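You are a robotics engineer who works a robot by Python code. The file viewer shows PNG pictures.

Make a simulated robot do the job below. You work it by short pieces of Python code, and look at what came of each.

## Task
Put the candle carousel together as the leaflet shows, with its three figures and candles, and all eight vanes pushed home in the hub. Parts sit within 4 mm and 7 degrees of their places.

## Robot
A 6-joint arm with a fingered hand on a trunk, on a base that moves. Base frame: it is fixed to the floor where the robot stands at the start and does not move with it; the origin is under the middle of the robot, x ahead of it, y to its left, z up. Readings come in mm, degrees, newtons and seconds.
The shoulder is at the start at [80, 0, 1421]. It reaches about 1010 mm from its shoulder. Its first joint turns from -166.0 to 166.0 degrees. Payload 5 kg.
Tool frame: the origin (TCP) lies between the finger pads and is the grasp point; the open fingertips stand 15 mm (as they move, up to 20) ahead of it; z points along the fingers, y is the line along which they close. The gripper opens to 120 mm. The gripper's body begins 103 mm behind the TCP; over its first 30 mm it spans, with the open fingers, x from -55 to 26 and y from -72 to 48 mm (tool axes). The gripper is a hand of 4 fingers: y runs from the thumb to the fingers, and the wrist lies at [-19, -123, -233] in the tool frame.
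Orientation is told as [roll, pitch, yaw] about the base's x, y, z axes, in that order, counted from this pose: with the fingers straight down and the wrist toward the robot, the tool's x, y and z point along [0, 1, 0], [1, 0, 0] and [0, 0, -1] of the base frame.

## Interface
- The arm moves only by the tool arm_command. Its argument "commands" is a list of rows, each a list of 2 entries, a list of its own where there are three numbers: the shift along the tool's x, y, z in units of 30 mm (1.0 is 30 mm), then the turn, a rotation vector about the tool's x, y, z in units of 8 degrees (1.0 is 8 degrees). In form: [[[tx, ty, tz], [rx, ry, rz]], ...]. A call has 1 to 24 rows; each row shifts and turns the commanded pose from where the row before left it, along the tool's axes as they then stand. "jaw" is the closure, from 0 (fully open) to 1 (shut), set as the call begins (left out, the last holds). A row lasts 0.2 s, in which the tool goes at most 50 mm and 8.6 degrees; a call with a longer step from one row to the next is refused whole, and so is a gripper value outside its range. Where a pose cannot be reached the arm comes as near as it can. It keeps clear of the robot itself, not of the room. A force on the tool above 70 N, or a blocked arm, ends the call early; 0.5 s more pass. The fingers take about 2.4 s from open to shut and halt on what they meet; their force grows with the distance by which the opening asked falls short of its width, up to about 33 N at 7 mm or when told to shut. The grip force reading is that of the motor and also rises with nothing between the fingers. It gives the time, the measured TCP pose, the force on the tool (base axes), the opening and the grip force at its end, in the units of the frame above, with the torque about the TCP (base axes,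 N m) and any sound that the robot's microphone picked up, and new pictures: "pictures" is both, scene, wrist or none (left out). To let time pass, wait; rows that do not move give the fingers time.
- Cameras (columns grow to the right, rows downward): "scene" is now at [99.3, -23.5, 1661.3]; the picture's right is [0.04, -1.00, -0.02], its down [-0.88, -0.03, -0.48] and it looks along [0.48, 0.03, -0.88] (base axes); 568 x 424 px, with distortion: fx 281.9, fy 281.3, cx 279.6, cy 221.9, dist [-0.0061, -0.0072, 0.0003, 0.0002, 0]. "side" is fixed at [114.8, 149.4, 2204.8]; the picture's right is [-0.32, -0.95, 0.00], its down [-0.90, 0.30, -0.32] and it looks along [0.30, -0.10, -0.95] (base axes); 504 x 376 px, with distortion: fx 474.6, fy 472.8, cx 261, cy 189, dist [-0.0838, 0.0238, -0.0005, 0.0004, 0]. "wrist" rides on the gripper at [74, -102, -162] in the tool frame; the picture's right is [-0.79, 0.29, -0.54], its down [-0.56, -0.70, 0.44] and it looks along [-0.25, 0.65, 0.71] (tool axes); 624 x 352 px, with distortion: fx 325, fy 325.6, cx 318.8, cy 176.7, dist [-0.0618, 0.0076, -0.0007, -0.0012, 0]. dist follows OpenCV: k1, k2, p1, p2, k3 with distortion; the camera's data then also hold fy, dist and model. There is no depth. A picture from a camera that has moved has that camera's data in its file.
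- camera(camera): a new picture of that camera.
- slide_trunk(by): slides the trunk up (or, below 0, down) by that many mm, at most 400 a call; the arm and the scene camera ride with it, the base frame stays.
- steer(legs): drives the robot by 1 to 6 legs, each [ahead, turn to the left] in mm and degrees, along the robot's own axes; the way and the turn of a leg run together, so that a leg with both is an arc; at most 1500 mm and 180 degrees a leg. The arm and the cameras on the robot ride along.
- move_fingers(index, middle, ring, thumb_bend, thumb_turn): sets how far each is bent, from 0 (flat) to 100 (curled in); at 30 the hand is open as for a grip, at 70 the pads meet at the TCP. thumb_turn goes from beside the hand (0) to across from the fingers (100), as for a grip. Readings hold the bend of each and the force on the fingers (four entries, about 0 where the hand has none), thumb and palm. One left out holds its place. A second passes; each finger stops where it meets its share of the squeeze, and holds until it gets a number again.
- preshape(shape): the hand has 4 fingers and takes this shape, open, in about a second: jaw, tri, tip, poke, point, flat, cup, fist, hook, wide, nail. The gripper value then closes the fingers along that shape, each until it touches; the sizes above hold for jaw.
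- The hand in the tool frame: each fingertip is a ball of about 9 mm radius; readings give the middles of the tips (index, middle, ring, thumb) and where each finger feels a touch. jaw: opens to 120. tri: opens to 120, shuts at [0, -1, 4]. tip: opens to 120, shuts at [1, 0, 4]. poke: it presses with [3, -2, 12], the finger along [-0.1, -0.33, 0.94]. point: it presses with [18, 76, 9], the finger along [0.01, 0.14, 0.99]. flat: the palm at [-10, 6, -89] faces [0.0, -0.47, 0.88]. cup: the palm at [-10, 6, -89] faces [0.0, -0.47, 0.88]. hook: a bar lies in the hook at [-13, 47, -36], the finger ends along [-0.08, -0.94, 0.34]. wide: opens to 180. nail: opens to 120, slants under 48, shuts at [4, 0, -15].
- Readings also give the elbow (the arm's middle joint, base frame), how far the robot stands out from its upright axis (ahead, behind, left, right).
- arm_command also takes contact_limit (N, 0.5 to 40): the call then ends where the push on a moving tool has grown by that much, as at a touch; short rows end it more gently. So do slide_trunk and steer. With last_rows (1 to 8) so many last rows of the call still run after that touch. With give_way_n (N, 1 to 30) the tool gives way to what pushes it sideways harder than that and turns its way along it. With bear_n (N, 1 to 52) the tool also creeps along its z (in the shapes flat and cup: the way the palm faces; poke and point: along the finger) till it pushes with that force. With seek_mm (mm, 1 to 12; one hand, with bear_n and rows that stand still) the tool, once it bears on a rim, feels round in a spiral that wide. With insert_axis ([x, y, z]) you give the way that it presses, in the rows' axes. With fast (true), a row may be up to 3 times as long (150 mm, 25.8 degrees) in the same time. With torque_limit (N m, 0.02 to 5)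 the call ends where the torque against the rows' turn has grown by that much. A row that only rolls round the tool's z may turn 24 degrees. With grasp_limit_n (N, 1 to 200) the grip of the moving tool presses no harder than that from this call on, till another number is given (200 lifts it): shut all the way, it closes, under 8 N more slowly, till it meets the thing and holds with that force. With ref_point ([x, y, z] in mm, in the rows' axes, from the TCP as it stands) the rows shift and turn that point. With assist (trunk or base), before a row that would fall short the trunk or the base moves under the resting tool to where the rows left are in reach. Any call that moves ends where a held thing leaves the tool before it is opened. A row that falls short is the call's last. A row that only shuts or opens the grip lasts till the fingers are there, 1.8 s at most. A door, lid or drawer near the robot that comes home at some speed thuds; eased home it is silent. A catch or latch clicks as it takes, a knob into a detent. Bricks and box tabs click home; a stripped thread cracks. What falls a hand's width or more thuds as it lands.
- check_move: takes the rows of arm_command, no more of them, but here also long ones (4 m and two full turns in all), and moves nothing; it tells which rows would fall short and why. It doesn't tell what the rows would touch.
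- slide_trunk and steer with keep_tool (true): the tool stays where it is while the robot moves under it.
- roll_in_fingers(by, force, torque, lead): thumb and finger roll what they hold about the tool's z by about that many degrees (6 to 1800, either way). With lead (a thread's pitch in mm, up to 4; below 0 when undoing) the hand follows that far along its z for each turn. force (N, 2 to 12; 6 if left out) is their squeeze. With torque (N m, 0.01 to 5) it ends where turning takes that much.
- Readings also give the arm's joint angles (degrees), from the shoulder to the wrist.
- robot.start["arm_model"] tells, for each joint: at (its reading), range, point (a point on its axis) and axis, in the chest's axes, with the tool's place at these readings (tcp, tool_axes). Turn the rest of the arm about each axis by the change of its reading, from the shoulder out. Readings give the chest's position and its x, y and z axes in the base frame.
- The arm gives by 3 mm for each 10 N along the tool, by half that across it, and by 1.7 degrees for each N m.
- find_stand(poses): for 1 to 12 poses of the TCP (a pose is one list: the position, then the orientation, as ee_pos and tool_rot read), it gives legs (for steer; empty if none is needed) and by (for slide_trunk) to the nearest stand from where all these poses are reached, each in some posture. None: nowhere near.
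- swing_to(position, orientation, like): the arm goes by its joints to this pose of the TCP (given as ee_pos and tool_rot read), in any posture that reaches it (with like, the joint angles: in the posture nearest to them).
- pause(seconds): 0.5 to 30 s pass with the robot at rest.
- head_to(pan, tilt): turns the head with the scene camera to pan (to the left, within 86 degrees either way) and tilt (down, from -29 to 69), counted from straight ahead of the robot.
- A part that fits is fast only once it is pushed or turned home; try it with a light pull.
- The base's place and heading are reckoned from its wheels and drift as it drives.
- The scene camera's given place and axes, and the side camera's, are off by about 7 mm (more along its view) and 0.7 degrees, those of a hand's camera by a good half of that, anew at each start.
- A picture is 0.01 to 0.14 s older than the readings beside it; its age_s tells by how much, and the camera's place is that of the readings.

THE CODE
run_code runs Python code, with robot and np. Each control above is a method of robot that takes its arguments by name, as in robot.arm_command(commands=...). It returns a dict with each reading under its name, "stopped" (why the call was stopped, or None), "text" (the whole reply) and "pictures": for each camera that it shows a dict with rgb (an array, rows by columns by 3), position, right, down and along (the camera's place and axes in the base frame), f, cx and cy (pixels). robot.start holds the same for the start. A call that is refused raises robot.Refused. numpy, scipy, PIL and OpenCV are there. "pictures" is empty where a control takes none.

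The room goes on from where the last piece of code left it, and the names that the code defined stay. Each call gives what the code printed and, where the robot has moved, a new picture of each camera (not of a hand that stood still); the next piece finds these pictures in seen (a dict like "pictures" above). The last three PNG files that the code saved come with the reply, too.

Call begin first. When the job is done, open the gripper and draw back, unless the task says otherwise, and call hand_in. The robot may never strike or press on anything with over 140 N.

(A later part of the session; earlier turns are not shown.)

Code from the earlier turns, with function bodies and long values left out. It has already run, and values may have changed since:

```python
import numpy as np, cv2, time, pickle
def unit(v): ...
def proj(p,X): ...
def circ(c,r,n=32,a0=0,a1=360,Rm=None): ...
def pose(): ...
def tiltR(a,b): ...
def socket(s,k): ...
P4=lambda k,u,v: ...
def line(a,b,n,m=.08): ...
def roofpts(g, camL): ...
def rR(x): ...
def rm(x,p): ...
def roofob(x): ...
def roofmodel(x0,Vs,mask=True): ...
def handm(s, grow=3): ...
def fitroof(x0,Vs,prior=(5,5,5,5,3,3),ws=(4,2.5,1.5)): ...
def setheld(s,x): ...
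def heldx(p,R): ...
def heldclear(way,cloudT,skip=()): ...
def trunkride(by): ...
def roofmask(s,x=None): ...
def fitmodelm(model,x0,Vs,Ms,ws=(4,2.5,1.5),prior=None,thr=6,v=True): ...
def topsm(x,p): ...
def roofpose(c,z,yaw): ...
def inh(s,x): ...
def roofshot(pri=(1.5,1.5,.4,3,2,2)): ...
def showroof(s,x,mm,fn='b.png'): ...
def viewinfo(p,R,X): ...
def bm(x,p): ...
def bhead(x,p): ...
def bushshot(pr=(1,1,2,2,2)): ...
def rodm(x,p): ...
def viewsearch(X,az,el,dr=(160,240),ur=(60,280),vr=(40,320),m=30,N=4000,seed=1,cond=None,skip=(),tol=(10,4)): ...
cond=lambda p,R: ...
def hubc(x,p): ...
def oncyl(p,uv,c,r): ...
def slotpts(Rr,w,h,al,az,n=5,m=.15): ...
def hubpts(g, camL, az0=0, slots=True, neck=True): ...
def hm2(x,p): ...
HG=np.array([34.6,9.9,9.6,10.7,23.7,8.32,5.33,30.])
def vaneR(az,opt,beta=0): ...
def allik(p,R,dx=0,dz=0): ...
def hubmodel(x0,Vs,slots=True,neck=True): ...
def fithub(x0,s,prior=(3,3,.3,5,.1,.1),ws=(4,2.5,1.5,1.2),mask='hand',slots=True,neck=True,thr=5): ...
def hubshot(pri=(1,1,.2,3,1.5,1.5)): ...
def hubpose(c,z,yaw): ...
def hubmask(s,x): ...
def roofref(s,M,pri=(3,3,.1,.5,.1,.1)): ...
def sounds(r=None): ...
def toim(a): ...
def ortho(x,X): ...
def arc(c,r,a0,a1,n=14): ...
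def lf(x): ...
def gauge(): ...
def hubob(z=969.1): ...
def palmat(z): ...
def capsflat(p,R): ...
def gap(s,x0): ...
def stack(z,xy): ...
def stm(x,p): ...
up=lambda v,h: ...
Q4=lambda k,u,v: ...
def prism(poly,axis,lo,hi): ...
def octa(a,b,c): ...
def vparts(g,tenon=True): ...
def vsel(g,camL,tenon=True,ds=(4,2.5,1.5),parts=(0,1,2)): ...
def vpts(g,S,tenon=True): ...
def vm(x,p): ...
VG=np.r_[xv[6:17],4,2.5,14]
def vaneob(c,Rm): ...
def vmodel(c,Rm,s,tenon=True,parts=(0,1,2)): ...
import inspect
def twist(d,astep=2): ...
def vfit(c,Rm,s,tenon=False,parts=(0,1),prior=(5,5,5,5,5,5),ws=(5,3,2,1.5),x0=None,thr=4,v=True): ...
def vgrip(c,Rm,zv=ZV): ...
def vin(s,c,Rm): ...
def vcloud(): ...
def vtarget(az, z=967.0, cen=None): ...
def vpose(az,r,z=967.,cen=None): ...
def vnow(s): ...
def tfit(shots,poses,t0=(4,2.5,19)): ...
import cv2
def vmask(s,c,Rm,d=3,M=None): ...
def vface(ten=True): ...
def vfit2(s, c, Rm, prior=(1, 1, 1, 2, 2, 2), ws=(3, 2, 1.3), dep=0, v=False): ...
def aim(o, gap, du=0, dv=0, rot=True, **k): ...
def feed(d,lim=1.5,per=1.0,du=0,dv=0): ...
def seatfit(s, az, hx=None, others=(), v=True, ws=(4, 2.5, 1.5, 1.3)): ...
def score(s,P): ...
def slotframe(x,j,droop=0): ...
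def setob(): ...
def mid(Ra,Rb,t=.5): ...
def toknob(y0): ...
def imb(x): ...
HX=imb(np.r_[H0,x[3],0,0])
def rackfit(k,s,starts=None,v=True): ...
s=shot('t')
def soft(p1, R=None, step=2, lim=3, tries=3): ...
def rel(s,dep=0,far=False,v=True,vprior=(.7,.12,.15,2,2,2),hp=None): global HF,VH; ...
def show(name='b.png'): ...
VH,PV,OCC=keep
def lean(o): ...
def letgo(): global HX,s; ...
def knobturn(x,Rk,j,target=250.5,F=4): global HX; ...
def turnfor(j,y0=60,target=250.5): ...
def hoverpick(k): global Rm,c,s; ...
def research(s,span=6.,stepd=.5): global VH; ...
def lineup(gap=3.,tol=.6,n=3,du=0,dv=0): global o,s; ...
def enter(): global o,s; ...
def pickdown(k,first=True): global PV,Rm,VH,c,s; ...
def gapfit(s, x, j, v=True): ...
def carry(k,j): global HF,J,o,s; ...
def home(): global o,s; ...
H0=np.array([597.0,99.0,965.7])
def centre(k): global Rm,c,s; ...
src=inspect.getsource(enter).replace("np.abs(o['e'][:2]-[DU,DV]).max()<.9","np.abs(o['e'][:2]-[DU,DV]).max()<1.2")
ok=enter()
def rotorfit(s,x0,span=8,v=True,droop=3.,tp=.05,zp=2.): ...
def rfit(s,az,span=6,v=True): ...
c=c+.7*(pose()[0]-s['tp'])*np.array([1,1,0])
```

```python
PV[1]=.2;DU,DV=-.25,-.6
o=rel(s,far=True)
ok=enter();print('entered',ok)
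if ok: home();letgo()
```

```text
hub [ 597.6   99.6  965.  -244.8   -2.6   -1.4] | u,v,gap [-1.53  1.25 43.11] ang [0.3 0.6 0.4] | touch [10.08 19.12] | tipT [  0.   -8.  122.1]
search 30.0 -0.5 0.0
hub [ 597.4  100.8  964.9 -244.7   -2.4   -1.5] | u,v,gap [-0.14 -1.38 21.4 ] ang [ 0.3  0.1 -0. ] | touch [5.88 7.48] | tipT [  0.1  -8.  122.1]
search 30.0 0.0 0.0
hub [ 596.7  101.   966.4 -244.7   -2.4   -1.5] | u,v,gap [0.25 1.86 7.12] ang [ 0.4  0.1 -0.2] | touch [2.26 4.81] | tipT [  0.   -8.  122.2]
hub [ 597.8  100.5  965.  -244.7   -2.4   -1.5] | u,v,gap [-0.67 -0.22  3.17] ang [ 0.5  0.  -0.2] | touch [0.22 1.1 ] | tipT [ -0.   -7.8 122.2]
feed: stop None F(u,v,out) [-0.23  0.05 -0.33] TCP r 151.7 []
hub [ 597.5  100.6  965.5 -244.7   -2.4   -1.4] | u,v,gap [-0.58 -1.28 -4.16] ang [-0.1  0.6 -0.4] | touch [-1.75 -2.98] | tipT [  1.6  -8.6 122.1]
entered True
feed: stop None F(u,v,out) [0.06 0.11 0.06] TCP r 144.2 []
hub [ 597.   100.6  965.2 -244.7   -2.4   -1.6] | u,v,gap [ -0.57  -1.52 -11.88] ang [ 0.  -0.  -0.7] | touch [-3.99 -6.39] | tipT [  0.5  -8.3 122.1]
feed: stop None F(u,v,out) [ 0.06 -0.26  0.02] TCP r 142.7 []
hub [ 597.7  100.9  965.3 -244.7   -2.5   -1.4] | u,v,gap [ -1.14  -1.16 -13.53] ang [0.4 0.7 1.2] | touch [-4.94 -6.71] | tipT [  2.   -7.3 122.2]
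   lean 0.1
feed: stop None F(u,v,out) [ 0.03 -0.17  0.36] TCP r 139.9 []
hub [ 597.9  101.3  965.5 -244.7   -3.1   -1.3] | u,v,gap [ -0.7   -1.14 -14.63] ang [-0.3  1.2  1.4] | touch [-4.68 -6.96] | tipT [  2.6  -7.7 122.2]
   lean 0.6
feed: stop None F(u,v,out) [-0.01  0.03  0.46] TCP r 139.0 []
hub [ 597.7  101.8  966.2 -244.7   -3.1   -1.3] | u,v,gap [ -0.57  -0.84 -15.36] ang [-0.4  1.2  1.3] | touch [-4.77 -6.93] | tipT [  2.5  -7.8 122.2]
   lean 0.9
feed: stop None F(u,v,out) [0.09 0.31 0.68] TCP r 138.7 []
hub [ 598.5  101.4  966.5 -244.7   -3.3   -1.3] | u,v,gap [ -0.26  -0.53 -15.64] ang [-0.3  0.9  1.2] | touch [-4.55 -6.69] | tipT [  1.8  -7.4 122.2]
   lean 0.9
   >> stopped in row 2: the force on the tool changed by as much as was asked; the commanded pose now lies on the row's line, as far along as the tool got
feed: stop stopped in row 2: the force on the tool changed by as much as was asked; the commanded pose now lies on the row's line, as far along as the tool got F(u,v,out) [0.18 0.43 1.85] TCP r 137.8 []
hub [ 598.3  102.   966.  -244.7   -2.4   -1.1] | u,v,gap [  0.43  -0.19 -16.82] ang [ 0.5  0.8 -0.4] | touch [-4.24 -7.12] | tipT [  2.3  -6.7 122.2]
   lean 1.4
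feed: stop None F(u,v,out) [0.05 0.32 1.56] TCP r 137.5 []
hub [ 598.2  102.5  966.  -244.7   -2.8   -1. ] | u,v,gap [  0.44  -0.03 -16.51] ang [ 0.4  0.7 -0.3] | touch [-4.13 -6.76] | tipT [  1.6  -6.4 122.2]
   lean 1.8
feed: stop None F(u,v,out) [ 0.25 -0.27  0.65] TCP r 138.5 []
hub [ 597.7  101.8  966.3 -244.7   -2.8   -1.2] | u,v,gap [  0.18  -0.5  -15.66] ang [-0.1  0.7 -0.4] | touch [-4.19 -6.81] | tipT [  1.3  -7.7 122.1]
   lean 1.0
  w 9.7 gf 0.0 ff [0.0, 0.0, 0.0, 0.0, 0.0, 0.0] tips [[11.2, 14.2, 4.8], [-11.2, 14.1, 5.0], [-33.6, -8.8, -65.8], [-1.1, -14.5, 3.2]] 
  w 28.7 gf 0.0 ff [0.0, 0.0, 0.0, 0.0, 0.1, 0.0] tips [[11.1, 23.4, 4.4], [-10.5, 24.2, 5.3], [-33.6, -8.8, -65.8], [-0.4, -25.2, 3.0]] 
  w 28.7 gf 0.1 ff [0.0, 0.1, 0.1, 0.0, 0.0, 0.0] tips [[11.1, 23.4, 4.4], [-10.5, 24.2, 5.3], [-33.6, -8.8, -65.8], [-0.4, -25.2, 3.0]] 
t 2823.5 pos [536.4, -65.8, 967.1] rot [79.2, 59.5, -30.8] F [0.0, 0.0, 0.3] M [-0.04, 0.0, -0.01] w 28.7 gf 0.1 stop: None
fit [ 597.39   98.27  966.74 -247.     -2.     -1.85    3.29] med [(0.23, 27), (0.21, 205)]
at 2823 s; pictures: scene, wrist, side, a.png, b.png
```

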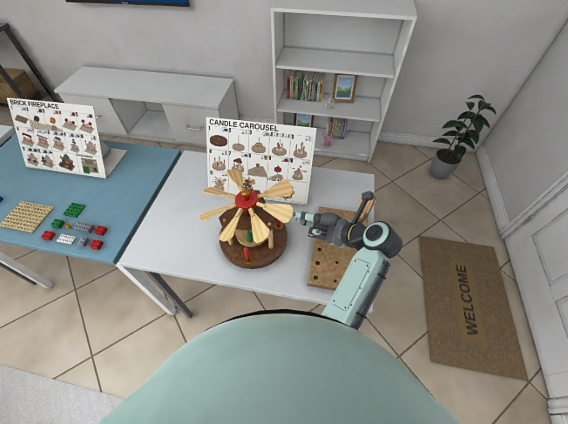

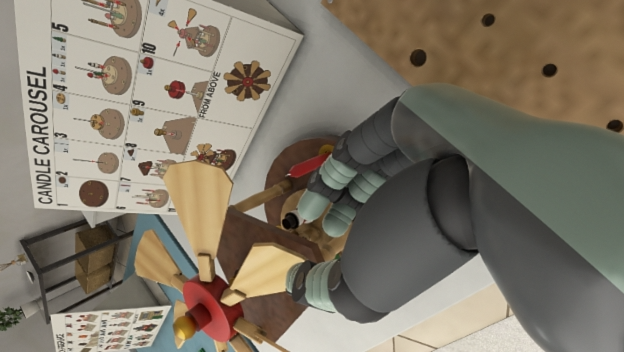

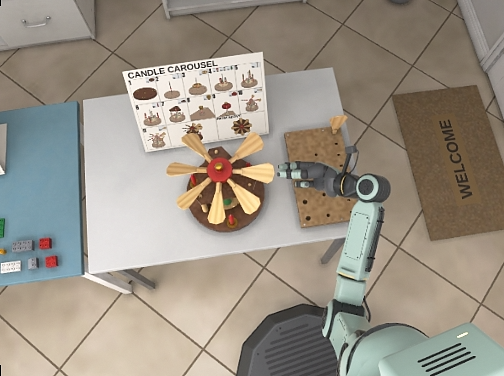

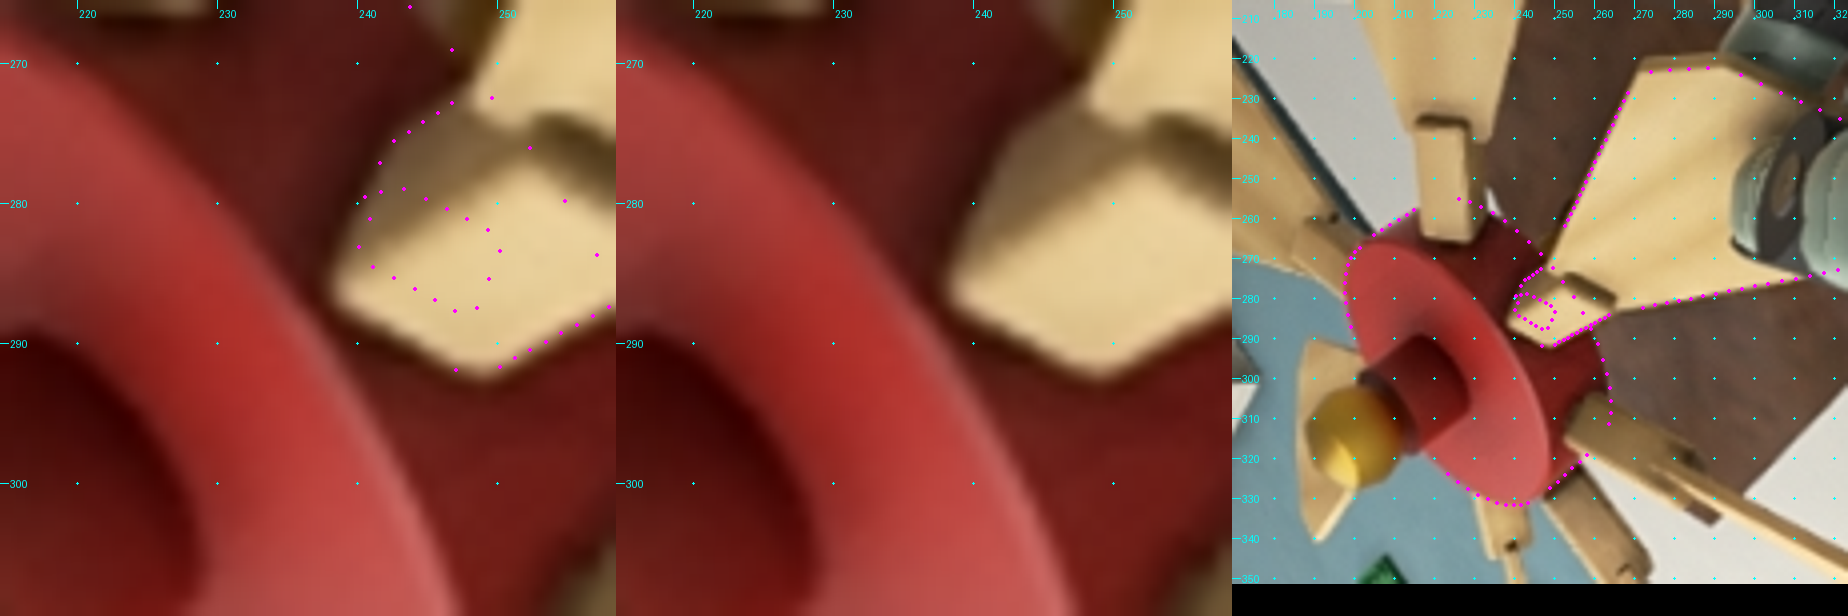

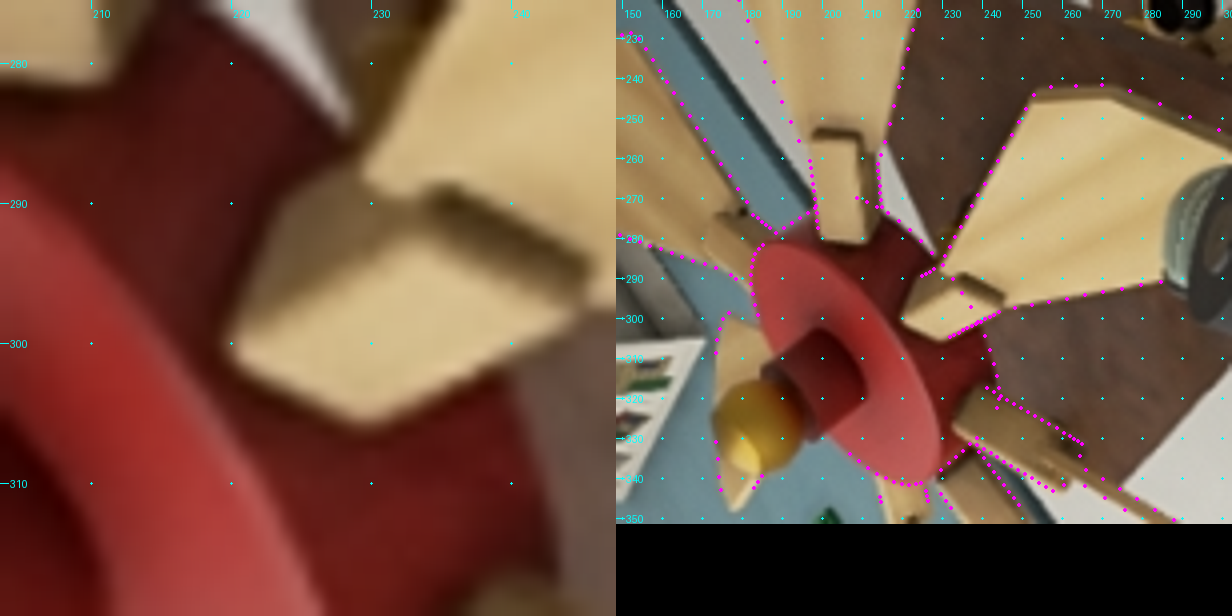

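```python
turnfor(5,y0=59)
print('slot faces',(HX[3]+225)%360)
assert 245<(HX[3]+225)%360<256
hoverpick(7);centre(7)
```

```text
[531.3  -80.23 974.26] [ 79.17  59.57 -30.77] clear (25.1, 'f1', 'rv3') ikerr 0.0 jump 1 [ 33.11  10.14   0.   103.66  52.16 -96.6   75.95]
[ 530.26  -83.05 1028.26] [ 63.13  43.03 -27.95] clear (30.8, 'f1', 'rv3') ikerr 0.0 jump 4 [  31.37   17.54    0.    108.37   48.15 -106.23   61.46]
[ 590.  -40. 1058.] [ 0.05 -2.86 18.09] clear (46.3, 'f1', 'rv3') ikerr 0.0 jump 5 [   9.47   27.04    0.    114.49   17.49 -104.51  -18.31]
t 2836.7 pos [589.8, -40.0, 1059.9] rot [-0.1, -3.0, 17.5] F [-0.6, -1.1, -0.5] M [-0.03, -0.02, 0.0] w 28.7 gf 0.1 stop: None
  w 36.8 gf 0.1 ff [0.0, 0.1, 0.1, 0.0, 0.0, 0.1] tips [[0.6, 26.5, 5.1], [-11.6, -3.3, -54.4], [-32.7, -7.6, -64.5], [-0.4, -28.3, 3.8]] 
[ 597.   97. 1050.] [ 0.05 -2.86 57.09] clear (34.8, 'f0', 'hub') ikerr 0.0 jump 4 [   2.24   32.4     0.    103.32   35.81 -108.55  -40.  ]
t 2845.2 pos [598.0, 96.7, 1048.9] rot [-0.1, -2.9, 56.9] F [0.5, 0.2, 0.1] M [-0.01, 0.02, -0.01] w 36.8 gf 0.1 stop: None
fit [ 596.61   98.94  965.7  -246.61   -2.38   -1.52    2.56] med [(0.13, 27), (0.19, 284)]
  w 23.2 gf 0.1 ff [0.1, 0.0, 0.1, 0.0, 0.0, 0.1] tips [[1.3, 22.0, 4.4], [-10.6, -4.3, -56.3], [-33.7, -7.4, -66.4], [-0.2, -22.5, 4.1]] 
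  w 16.9 gf 3.7 ff [5.0, 0.0, 0.1, 0.0, 4.8, 0.1] tips [[2.1, 17.4, 4.9], [-10.6, -4.2, -61.3], [-33.0, -7.5, -71.0], [0.3, -20.2, 3.5]] [[0.4, 10.2, 4.9], None, None, [1.4, -11.5, 4.4]]
  w 16.9 gf 3.6 ff [5.0, 0.0, 0.1, 0.1, 4.8, 0.1] tips [[2.1, 17.4, 4.9], [-10.4, -3.8, -64.7], [-33.1, -6.7, -74.2], [0.3, -20.2, 3.5]] [[0.8, 10.2, 4.9], None, None, [1.4, -11.8, 4.0]]
fit [ 597.29   98.24  966.46 -247.82   -2.1    -1.62    2.21] med [(0.43, 20), (0.27, 245)]
turn -86.68247063654769
t 2860.1 pos [597.6, 100.1, 1001.5] rot [0.1, -2.8, 13.5] F [0.5, 0.6, -0.8] M [0.0, -0.02, 0.04] w 16.7 gf 4.3 stop: None
fit [ 596.79   99.5   965.82 -291.91   -3.41    0.08    1.86] med [(0.36, 18), (0.28, 231)]
  w 16.7 gf 4.3 ff [4.9, 0.0, 0.0, 0.1, 4.8, 0.0] tips [[2.1, 17.4, 4.9], [-10.4, -3.8, -64.7], [-33.1, -6.7, -74.2], [0.3, -20.2, 3.5]] [[0.1, 10.9, 5.4], None, None, [2.1, -12.3, 4.0]]
t 2867.0 pos [597.6, 99.1, 1001.8] rot [0.1, -3.0, -29.9] F [0.0, -1.0, 0.0] M [-0.02, -0.01, 0.04] w 16.2 gf 4.1 stop: None
fit [ 596.77   99.67  965.79 -335.42   -2.76    1.11    1.98] med [(0.31, 19), (0.27, 237)]
  w 16.2 gf 4.1 ff [4.5, 0.0, 0.0, 0.0, 4.4, 0.1] tips [[2.1, 17.4, 4.9], [-10.4, -3.8, -64.7], [-33.1, -6.7, -74.2], [0.1, -20.4, 3.8]] [[-0.1, 10.2, 5.9], None, None, [1.0, -12.7, 4.1]]
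  w 33.6 gf 0.0 ff [0.1, 0.0, 0.0, 0.0, 0.1, 0.0] tips [[1.4, 28.1, 5.3], [-12.7, -4.6, -54.7], [-32.7, -9.3, -65.9], [1.1, -28.6, 3.8]] 
t 2873.1 pos [598.4, 101.0, 1054.5] rot [0.1, -3.0, -29.9] F [0.2, -0.2, -0.1] M [-0.02, -0.02, -0.03] w 33.6 gf 0.1 stop: None
fit [ 597.63   98.91  965.72 -335.57   -2.63    1.23    2.11] med [(0.37, 25), (0.19, 270)]
slot faces 249.43418684857727
[ 590.  -40. 1055.] [  0.  -3. -10.] clear (41.2, 'th', 'hub') ikerr 0.0 jump 6 [   4.07   23.9     0.    120.47   -3.55 -103.92    3.28]
[ 637.6 -170.  1020. ] [  0.   -5.  -10.4] clear (82.5, 'f0', 'rv6') ikerr 0.0 jump 4 [ 18.54  27.15   0.   105.62   5.92 -90.56  -6.32]
[ 685.19 -313.08  954.25] [  0.   -5.  -10.4] clear (63.8, 'th', 'vane7') ikerr 0.0 jump 6 [ 30.02  36.36   0.    76.71  14.18 -72.83 -19.36]
t 2887.9 pos [687.5, -310.9, 954.6] rot [0.1, -5.0, -10.6] F [-0.8, -0.5, 0.9] M [-0.03, 0.01, -0.01] w 33.6 gf 0.1 stop: None
  w 14.3 gf 0.0 ff [0.0, 0.0, 0.0, 0.1, 0.1, 0.0] tips [[11.6, 14.9, 3.7], [-11.4, 15.2, 4.8], [-33.4, -9.4, -64.5], [0.5, -15.9, 3.6]] 
rack 7 score 21.7 off [-0.7  0.8 -0. ] top(RU,RW) [1.7 0.4] yaw -9.9
rack 7 score 23.6 off [-1.2  0.2 -0. ] top(RU,RW) [ 1.8 -0.3] yaw -9.6
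blade top in tool [ 0.06 -1.4  27.22]
cmd-meas [ 0.16  0.77 -0.74]
at 2901 s; pictures: scene, wrist, side, b.png, a.png
```

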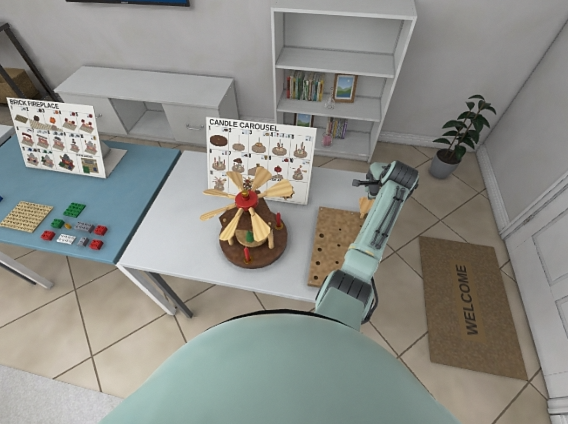

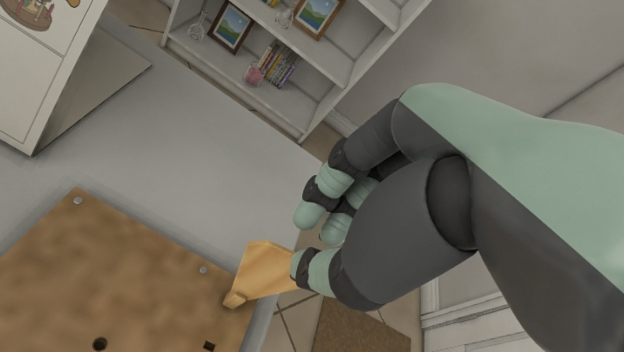

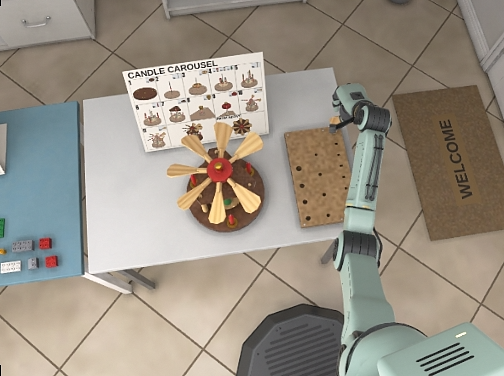

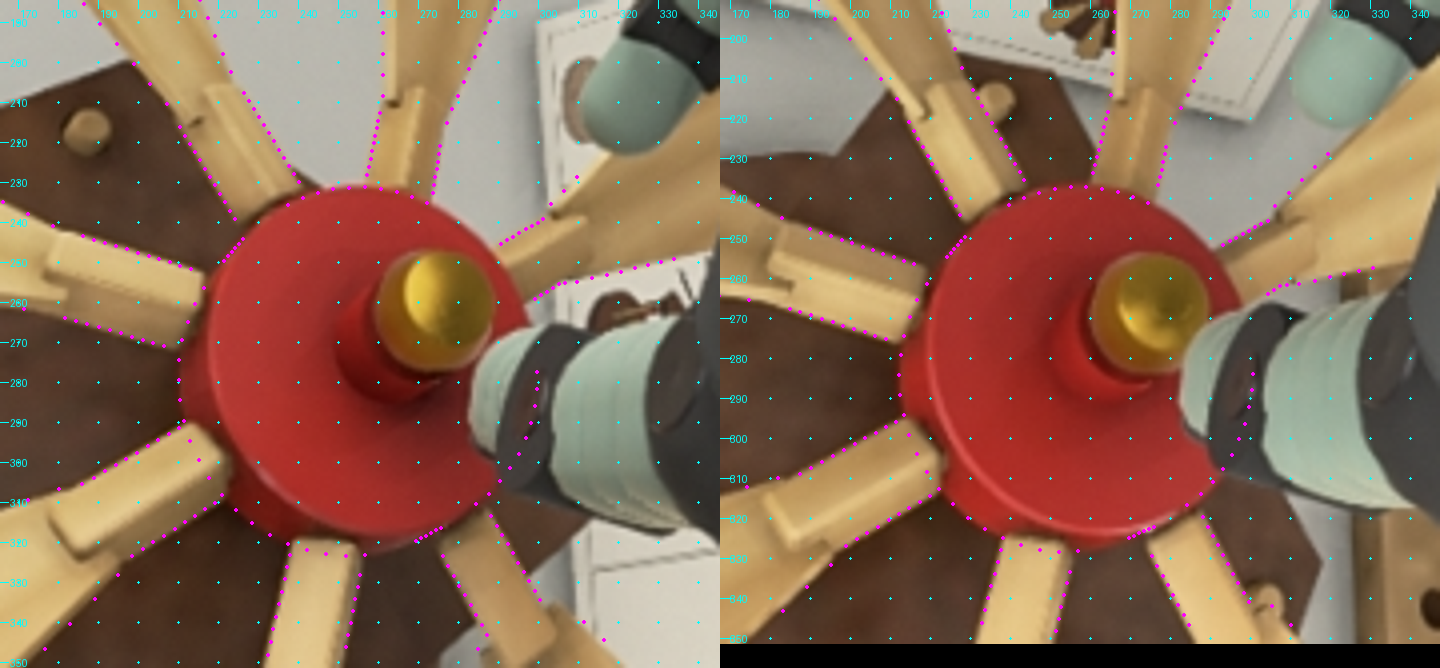

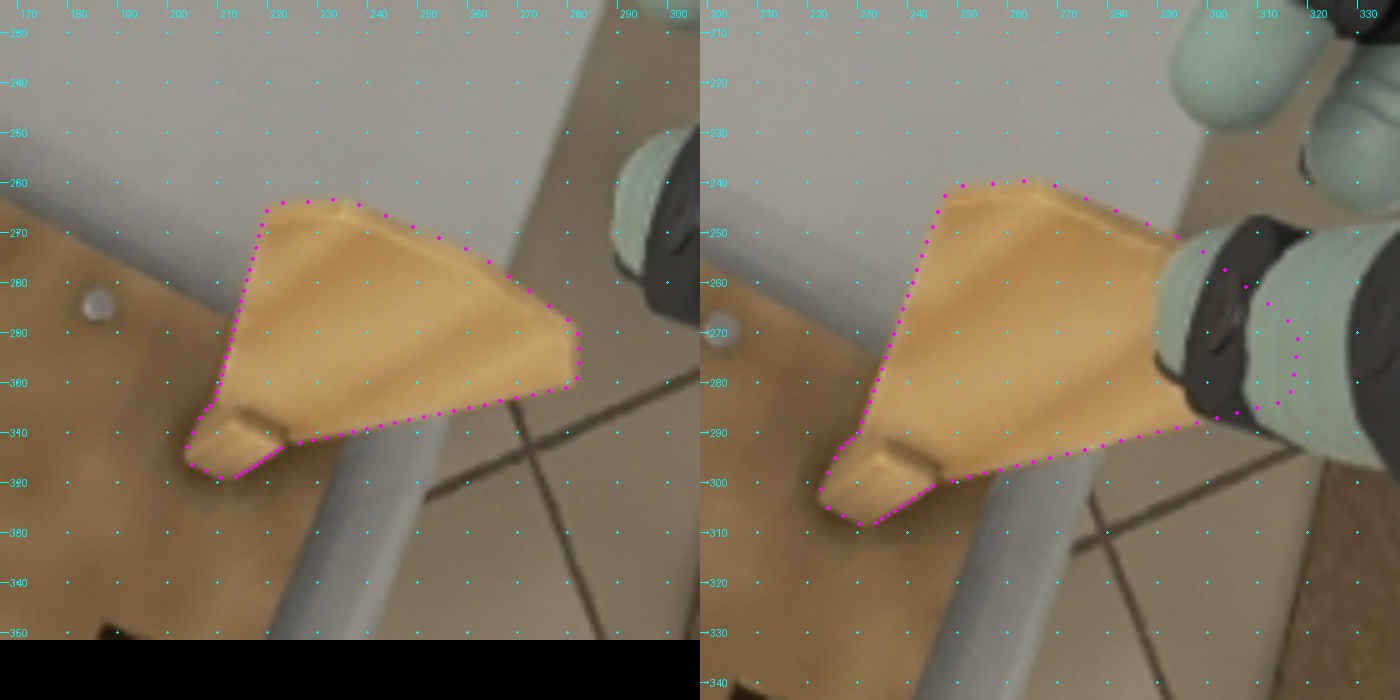

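```python
pickdown(7);carry(7,5);show()
```

```text
to lean back by 5.5
  w 14.3 gf 0.1 ff [0.1, 0.0, 0.0, 0.1, 0.1, 0.1] tips [[11.6, 14.9, 3.7], [-11.4, 15.2, 4.8], [-33.4, -9.4, -64.5], [0.5, -15.9, 3.6]] 
rack 7 score 22.5 off [-1.8  1.  -0. ] top(RU,RW) [-2.1  0.1] yaw -9.8
blade at pinch in tool [0.51 3.23 5.75]
  w 1.4 gf 12.0 ff [4.8, 5.0, 0.1, 0.0, 9.7, 0.0] tips [[10.5, 7.0, 5.2], [-10.9, 7.0, 3.7], [-32.5, -8.6, -71.3], [0.8, -10.2, 2.3]] [[10.7, 1.1, 4.0], [-11.4, -0.2, 4.7], None, [0.2, -3.3, 2.5]]
  w 1.9 gf 11.9 ff [4.9, 5.0, 0.1, 0.1, 9.8, 0.0] tips [[10.5, 7.0, 5.2], [-10.9, 7.0, 3.7], [-32.5, -4.9, -78.0], [1.0, -10.6, 1.8]] [[10.9, 1.4, 3.5], [-9.9, -0.3, 4.5], None, [0.5, -3.0, 2.4]]
[ 0.27  0.09 -0.11]
rack 7 score 23.2 off [-0.7 -0.2  0. ] top(RU,RW) [-2.9 -0.4] yaw -11.1
pinch [ 0.13 -0.65  5.17] tipT [ -0.05  -8.69 122.89]
held clear [(np.float64(208.4), 'leaf'), (np.float64(116.3), 'roof'), (np.float64(56.8), 'roof'), (np.float64(36.7), 'hub')]
[ 671.87 -310.62  956.52] [  0.02  -5.   -10.44] clear (174.5, 'f0', 'table') ikerr 0.0 jump 5 [ 28.42  34.62   0.    79.85  12.21 -74.   -17.89]
[ 505. -205.  982.] [ 44.43  30.24 -35.02] clear (190.8, 'f0', 'rv6') ikerr 0.0 jump 6 [  40.06   20.61    0.    103.45   36.64 -107.15   36.15]
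[ 514.47 -121.07  974.41] [ 79.26  58.9  -31.86] clear (125.7, 'f0', 'rv6') ikerr 0.0 jump 5 [ 38.55  10.78   0.   102.61  53.58 -99.03  72.73]
[526.75 -88.32 973.07] [ 79.26  58.9  -31.86] clear (96.4, 'f0', 'rv6') ikerr 0.0 jump 2 [ 34.15   9.39   0.   104.15  52.16 -95.89  75.31]
t 2933.9 pos [528.0, -87.1, 974.3] rot [79.0, 58.6, -32.1] F [0.0, 0.0, -0.1] M [-0.02, 0.01, 0.03] w 2.3 gf 12.5 stop: None
  w 2.3 gf 12.5 ff [4.5, 4.0, 0.0, 0.1, 8.5, 0.0] tips [[11.4, 7.1, 3.9], [-10.9, 7.0, 3.7], [-32.5, -4.9, -78.0], [0.6, -11.0, 2.6]] [[11.1, -0.6, 3.6], [-10.7, 0.4, 4.0], None, [-0.2, -2.9, 3.5]]
search 30.0 -1.5 0.0
hub [ 598.1   99.9  965.9 -335.7   -2.4    1.1] | u,v,gap [ 0.05 -1.64 41.72] ang [-1.4  0.3  0.2] | touch [10.6  15.13] | tipT [  0.4 -11.  122.8]
at 2934 s; pictures: scene, wrist, side, a.png, b.png
```

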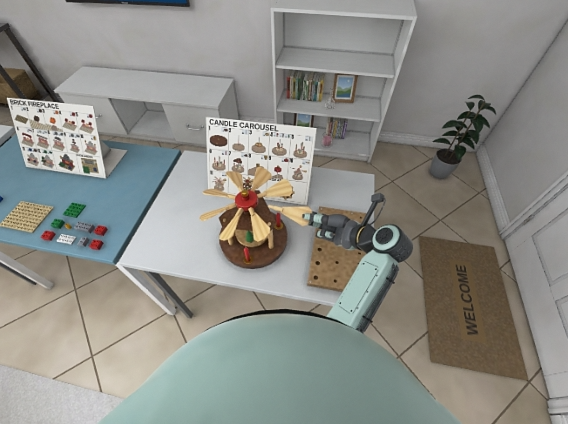

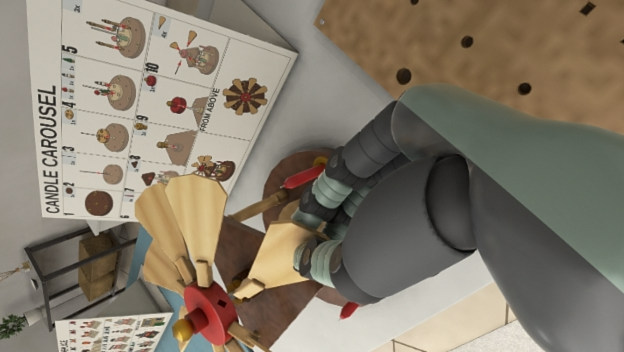

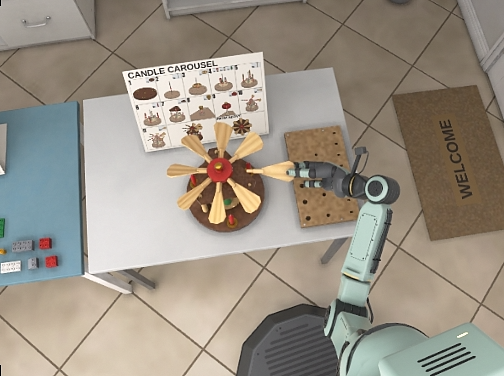

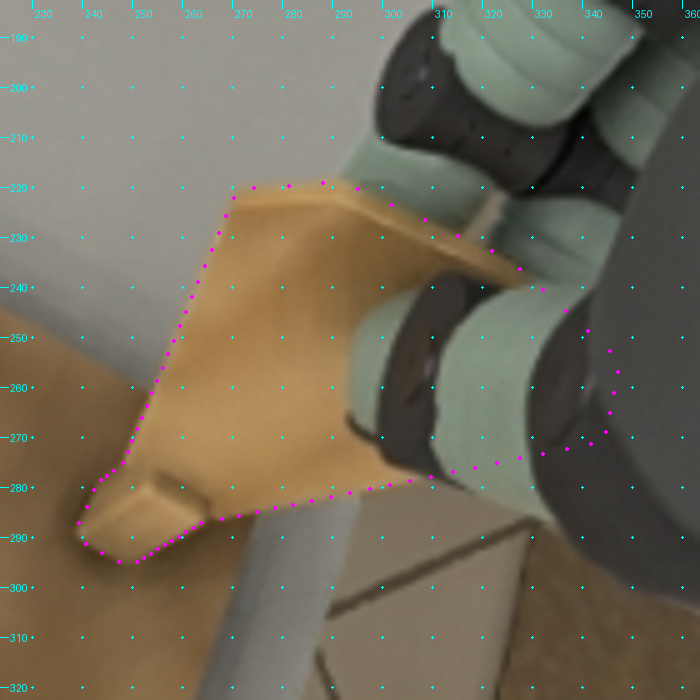

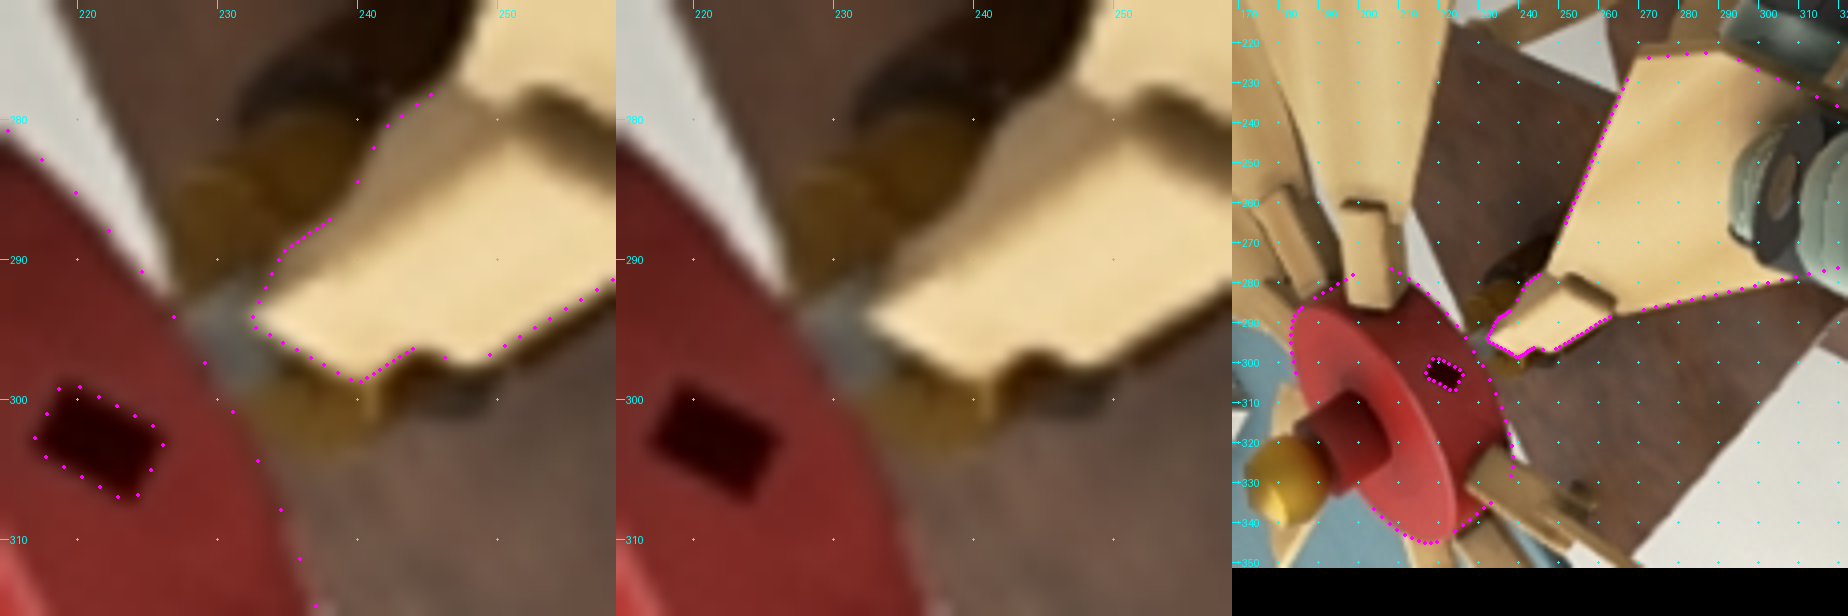

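```python
PV[1]=-.9;DU,DV=-.3,-.65
o=rel(s,far=True)
ok=enter();print('entered',ok)
if ok: home();letgo()
```

```text
hub [ 598.2  100.1  965.8 -335.6   -2.4    1.1] | u,v,gap [ 0.01 -1.74 42.  ] ang [-1.3  0.3  0.2] | touch [10.61 15.19] | tipT [  0.4 -11.  122.7]
search 30.0 -0.5 0.0
hub [ 598.   100.5  965.4 -335.7   -2.4    0.9] | u,v,gap [-0.75 -2.03 20.56] ang [-0.2  0.1 -0.2] | touch [4.62 6.68] | tipT [  0.4 -11.  122.8]
search 30.0 0.5 -0.5
hub [ 597.9  100.4  965.4 -335.7   -2.4    0.9] | u,v,gap [-0.18  1.36  9.5 ] ang [ 0.6 -0.3 -0.5] | touch [2.33 5.44] | tipT [ -0.3  -9.6 122.9]
hub [ 597.3  100.8  965.5 -335.7   -2.4    1. ] | u,v,gap [-1.01 -1.84  2.41] ang [0.  0.5 0.4] | touch [-0.38 -0.81] | tipT [  1.3 -10.6 122.8]
hub [ 597.4  100.3  965.5 -335.7   -2.4    0.9] | u,v,gap [-0.43  1.37  2.9 ] ang [1.  0.2 0. ] | touch [0.33 2.62] | tipT [  0.7  -8.6 123. ]
hub [ 598.3  100.2  964.8 -335.7   -2.4    0.9] | u,v,gap [0.16 0.11 3.83] ang [ 1.   0.3 -0.1] | touch [1.15 1.77] | tipT [  0.7  -8.6 123. ]
feed: stop None F(u,v,out) [ 0.21 -0.06  0.26] TCP r 153.2 []
hub [ 597.7  100.2  964.9 -335.7   -2.4    0.9] | u,v,gap [-0.63 -0.93 -3.89] ang [0.6 0.2 0.4] | touch [-1.65 -2.6 ] | tipT [  0.7  -9.5 122.9]
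entered True
feed: stop None F(u,v,out) [-0.07 -0.09 -0.2 ] TCP r 144.0 []
hub [ 596.4  100.1  965.3 -335.7   -2.8    0.6] | u,v,gap [  0.04  -0.77 -12.75] ang [ 0.6  0.3 -0.3] | touch [-3.3 -6.2] | tipT [  0.8  -9.1 122.9]
feed: stop None F(u,v,out) [0.03 0.18 0.07] TCP r 141.8 []
hub [ 597.3  100.6  965.5 -335.7   -3.1    0.7] | u,v,gap [  0.14  -0.68 -15.26] ang [ 0.4  0.6 -0.3] | touch [-3.78 -7.1 ] | tipT [  1.   -8.9 122.9]
   lean -0.1
feed: stop None F(u,v,out) [0.26 0.26 0.21] TCP r 138.6 []
hub [ 598.6  102.9  965.7 -335.7   -3.3    0.8] | u,v,gap [  0.22  -0.67 -15.91] ang [-0.   0.5 -0.3] | touch [-3.85 -7.24] | tipT [  0.7  -9.2 122.9]
   lean 2.6
feed: stop None F(u,v,out) [-0.09  0.08  0.76] TCP r 138.4 []
hub [ 598.4  102.1  965.6 -335.7   -3.1    1.1] | u,v,gap [  0.58  -0.52 -16.26] ang [ 0.1  0.7 -0.1] | touch [-3.52 -7.31] | tipT [  1.1  -9.2 122.9]
   lean 1.7
feed: stop None F(u,v,out) [0.25 0.31 2.79] TCP r 136.9 []
hub [ 598.6  102.4  966.8 -335.7   -2.8    0.7] | u,v,gap [  0.86   0.12 -17.27] ang [0.8 0.9 0.8] | touch [-3.6  -7.36] | tipT [  2.   -9.1 122.8]
   lean 2.0
feed: stop None F(u,v,out) [0.26 0.13 2.01] TCP r 137.4 []
hub [ 599.5  102.3  966.2 -335.7   -3.1    0.9] | u,v,gap [  0.69  -0.14 -16.83] ang [0.7 1.  0.8] | touch [-3.6  -7.31] | tipT [  1.7  -8.4 122.9]
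   lean 2.2
feed: stop None F(u,v,out) [0.03 0.32 0.83] TCP r 138.6 []
hub [ 598.3  102.5  966.  -335.7   -3.6    0.5] | u,v,gap [  0.06  -0.1  -15.95] ang [-0.2  0.9  0.3] | touch [-4.07 -6.7 ] | tipT [  1.4  -9.9 122.8]
   lean 2.0
feed: stop None F(u,v,out) [-0.05  0.13  0.37] TCP r 139.4 []
hub [ 598.4  102.   965.7 -335.7   -3.6    0.5] | u,v,gap [ -0.03  -0.23 -15.99] ang [-0.1  0.9  0. ] | touch [-4.13 -6.87] | tipT [  1.6  -9.9 122.8]
   lean 1.6
  w 11.3 gf 0.0 ff [0.1, 0.1, 0.1, 0.0, 0.1, 0.0] tips [[10.0, 12.4, 4.6], [-10.4, 13.6, 5.3], [-32.7, -7.8, -65.5], [0.5, -14.4, 3.0]] 
  w 29.3 gf 0.1 ff [0.1, 0.1, 0.0, 0.0, 0.0, 0.0] tips [[10.4, 23.7, 5.6], [-12.2, 24.3, 5.7], [-32.7, -7.8, -65.5], [0.2, -25.4, 3.3]] 
  w 29.4 gf 0.0 ff [0.0, 0.1, 0.0, 0.0, 0.0, 0.0] tips [[10.4, 23.7, 5.6], [-12.2, 24.3, 5.7], [-32.7, -7.8, -65.5], [0.2, -25.4, 3.3]] 
t 2985.3 pos [534.4, -64.1, 970.1] rot [76.5, 58.4, -34.5] F [0.2, -0.1, -0.1] M [-0.01, -0.02, 0.02] w 29.4 gf 0.0 stop: None
fit [ 597.32   97.99  966.25 -338.02   -0.89   -0.11    3.5 ] med [(0.25, 28), (0.22, 222)]
at 2985 s; pictures: scene, wrist, side, a.png, b.png
```

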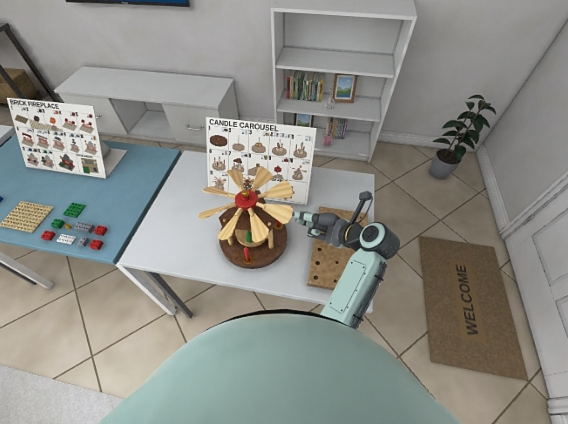

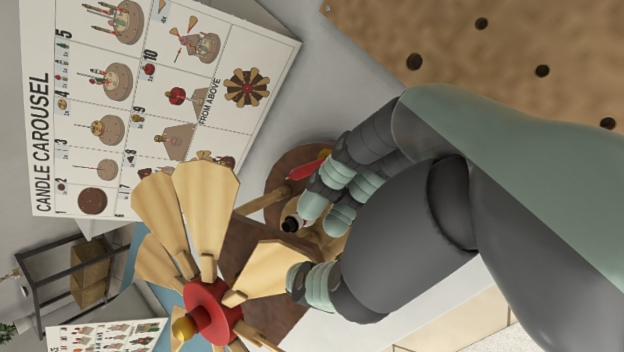

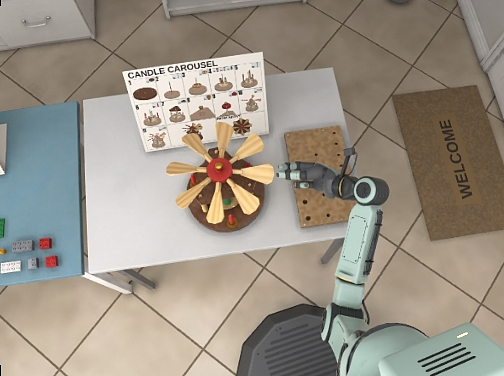

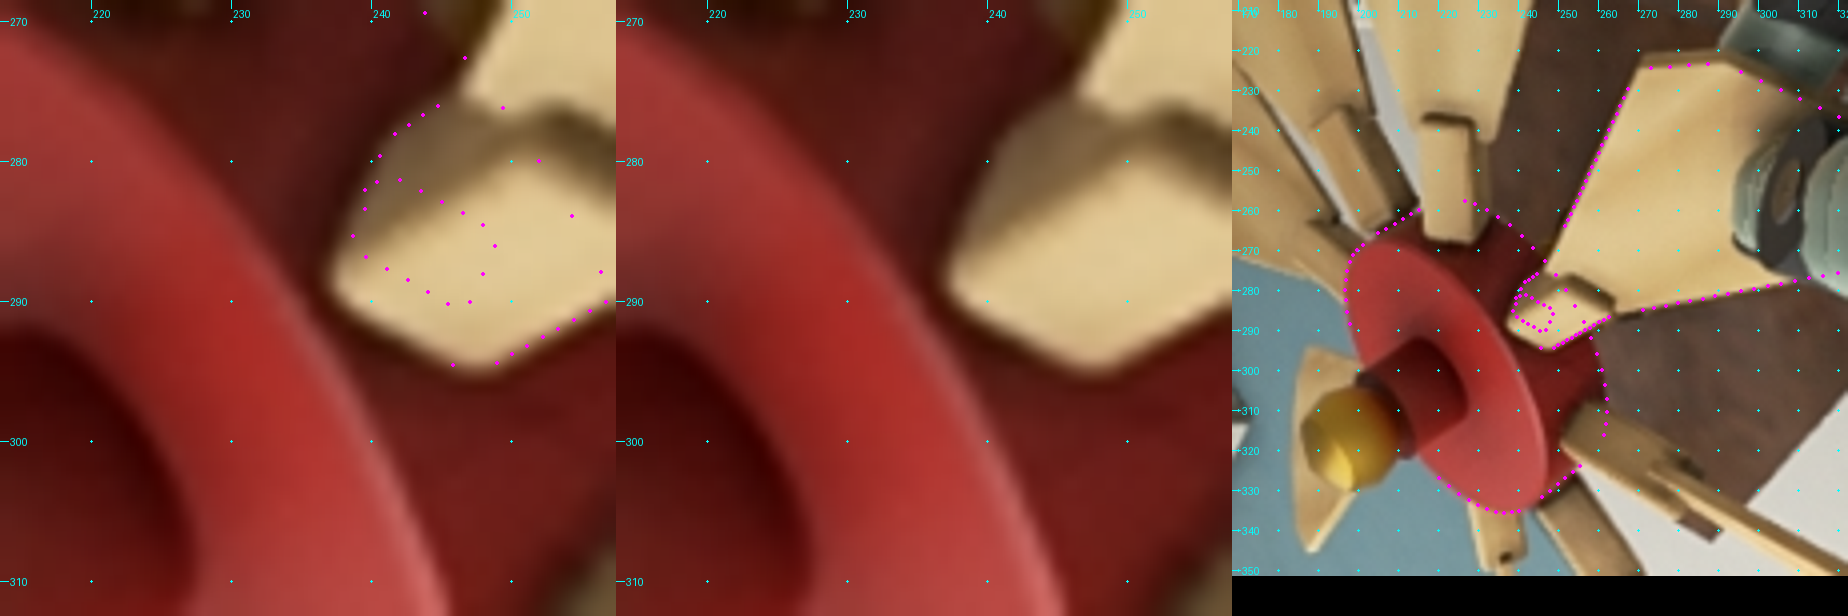

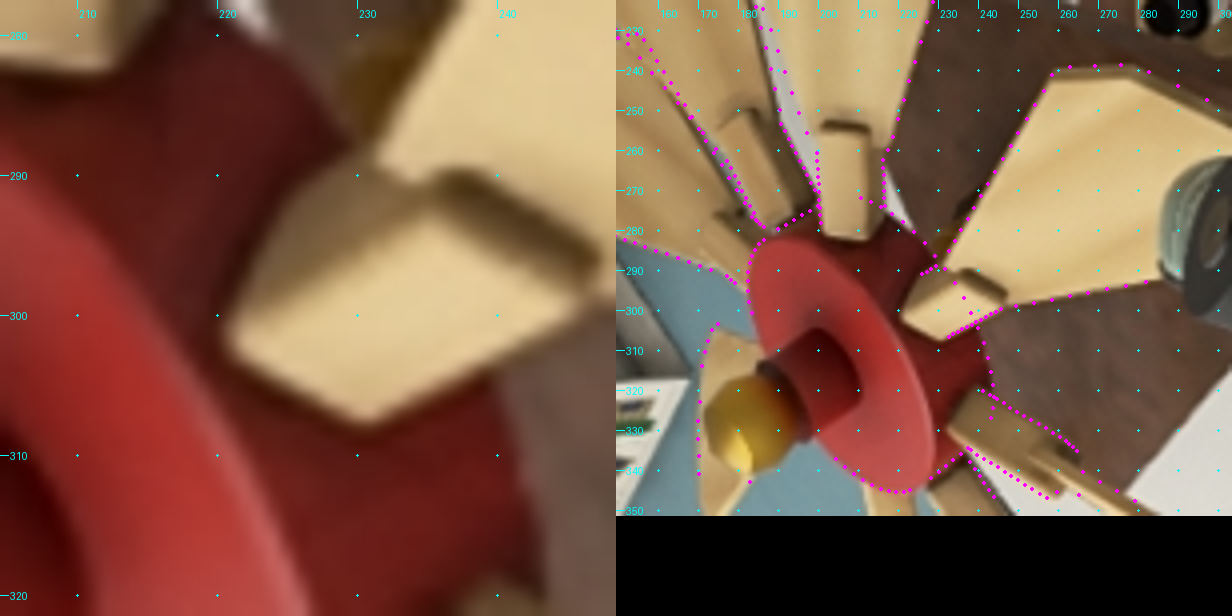

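```python
turnfor(5,y0=5,target=264.35)
print('vanes at',HX[3]%45,'want',264.35%45)
```

```text
[529.15 -77.91 976.33] [ 76.75  58.52 -34.4 ] clear (23.7, 'f1', 'rv5') ikerr 0.0 jump 1 [ 32.32   9.03   0.   106.45  50.25 -95.71  77.45]
[ 528.08  -80.72 1030.33] [ 59.2   43.81 -35.54] clear (31.5, 'f1', 'rv5') ikerr 0.0 jump 4 [  29.79   16.34    0.    112.93   43.53 -106.61   67.03]
[ 590.  -40. 1058.] [ 0.05 -2.86 -1.91] clear (48.1, 'f1', 'rv5') ikerr 0.0 jump 5 [   3.88   25.34    0.    117.86    1.01 -103.3    -2.25]
t 2998.1 pos [589.2, -40.1, 1060.0] rot [-0.1, -3.0, -2.0] F [-0.6, -0.9, 0.4] M [0.01, 0.02, 0.02] w 29.4 gf 0.1 stop: None
  w 33.4 gf 0.2 ff [0.0, 0.0, 0.0, 0.1, 0.1, 0.0] tips [[0.8, 27.4, 4.5], [-10.8, -4.0, -55.3], [-32.7, -7.8, -65.5], [0.5, -28.2, 3.8]] 
[ 597.   97. 1050.] [ 0.05 -2.86  3.09] clear (37.6, 'th', 'hub') ikerr 0.0 jump 3 [ -10.01   24.83    0.    117.53   -4.23 -102.09    3.95]
t 3005.4 pos [596.4, 97.4, 1050.3] rot [-0.2, -3.2, 3.1] F [-0.5, -0.3, -0.3] M [0.0, -0.02, 0.01] w 33.4 gf 0.1 stop: None
fit [ 596.82   99.76  965.78 -337.4    -0.53    0.34    2.06] med [(0.51, 20), (0.23, 259)]
  w 24.9 gf 0.0 ff [0.1, 0.0, 0.1, 0.0, 0.1, 0.0] tips [[1.2, 21.9, 4.3], [-10.6, -5.1, -56.4], [-33.7, -7.3, -64.6], [-0.8, -23.2, 3.0]] 
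  w 20.4 gf 3.6 ff [3.0, 0.0, 0.0, 0.0, 2.8, 0.0] tips [[2.2, 17.2, 4.7], [-11.4, -3.9, -61.7], [-33.1, -8.3, -70.6], [-0.5, -19.4, 3.1]] [[1.8, 10.2, 4.7], None, None, [0.7, -12.1, 3.3]]
  w 20.4 gf 4.1 ff [3.2, 0.0, 0.0, 0.0, 2.9, 0.0] tips [[2.2, 17.2, 4.7], [-10.5, -4.2, -64.3], [-33.3, -6.7, -74.0], [-0.5, -19.4, 3.1]] [[1.2, 10.0, 3.9], None, None, [0.9, -11.9, 3.3]]
fit [ 595.41   99.6   966.32 -337.2    -0.71   -0.47    2.4 ] med [(0.56, 12), (0.28, 247)]
turn 16.54593662186096
t 3018.4 pos [596.6, 99.2, 1001.5] rot [0.2, -2.7, 19.6] F [0.2, 0.2, 0.8] M [0.02, 0.03, 0.0] w 18.0 gf 4.0 stop: None
fit [ 595.97   99.65  966.18 -323.29   -0.68   -0.69    2.2 ] med [(0.39, 12), (0.25, 245)]
  w 18.0 gf 4.0 ff [2.9, 0.0, 0.1, 0.1, 2.9, 0.0] tips [[2.2, 17.2, 4.7], [-11.2, -3.6, -64.2], [-33.3, -6.7, -74.0], [0.7, -20.1, 4.4]] [[1.5, 10.2, 4.5], None, None, [0.7, -12.1, 3.4]]
t 3020.0 pos [596.1, 99.5, 1001.1] rot [0.1, -2.9, 22.2] F [-0.8, -0.1, -1.1] M [-0.02, 0.01, 0.0] w 18.0 gf 4.5 stop: None
  w 34.3 gf 0.1 ff [0.1, 0.1, 0.1, 0.1, 0.0, 0.1] tips [[0.8, 26.9, 5.1], [-10.8, -5.7, -56.6], [-33.3, -8.5, -64.9], [0.3, -27.9, 4.0]] 
t 3026.6 pos [596.1, 101.0, 1053.0] rot [0.1, -2.9, 22.2] F [-0.1, -0.2, 0.2] M [-0.01, 0.01, 0.01] w 34.3 gf 0.1 stop: None
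fit [ 596.14   99.38  965.74 -321.05   -0.44    0.25    2.21] med [(0.33, 18), (0.25, 254)]
vanes at 38.95074879207351 want 39.35000000000002
at 3027 s; pictures: scene, wrist, side, b.png
```

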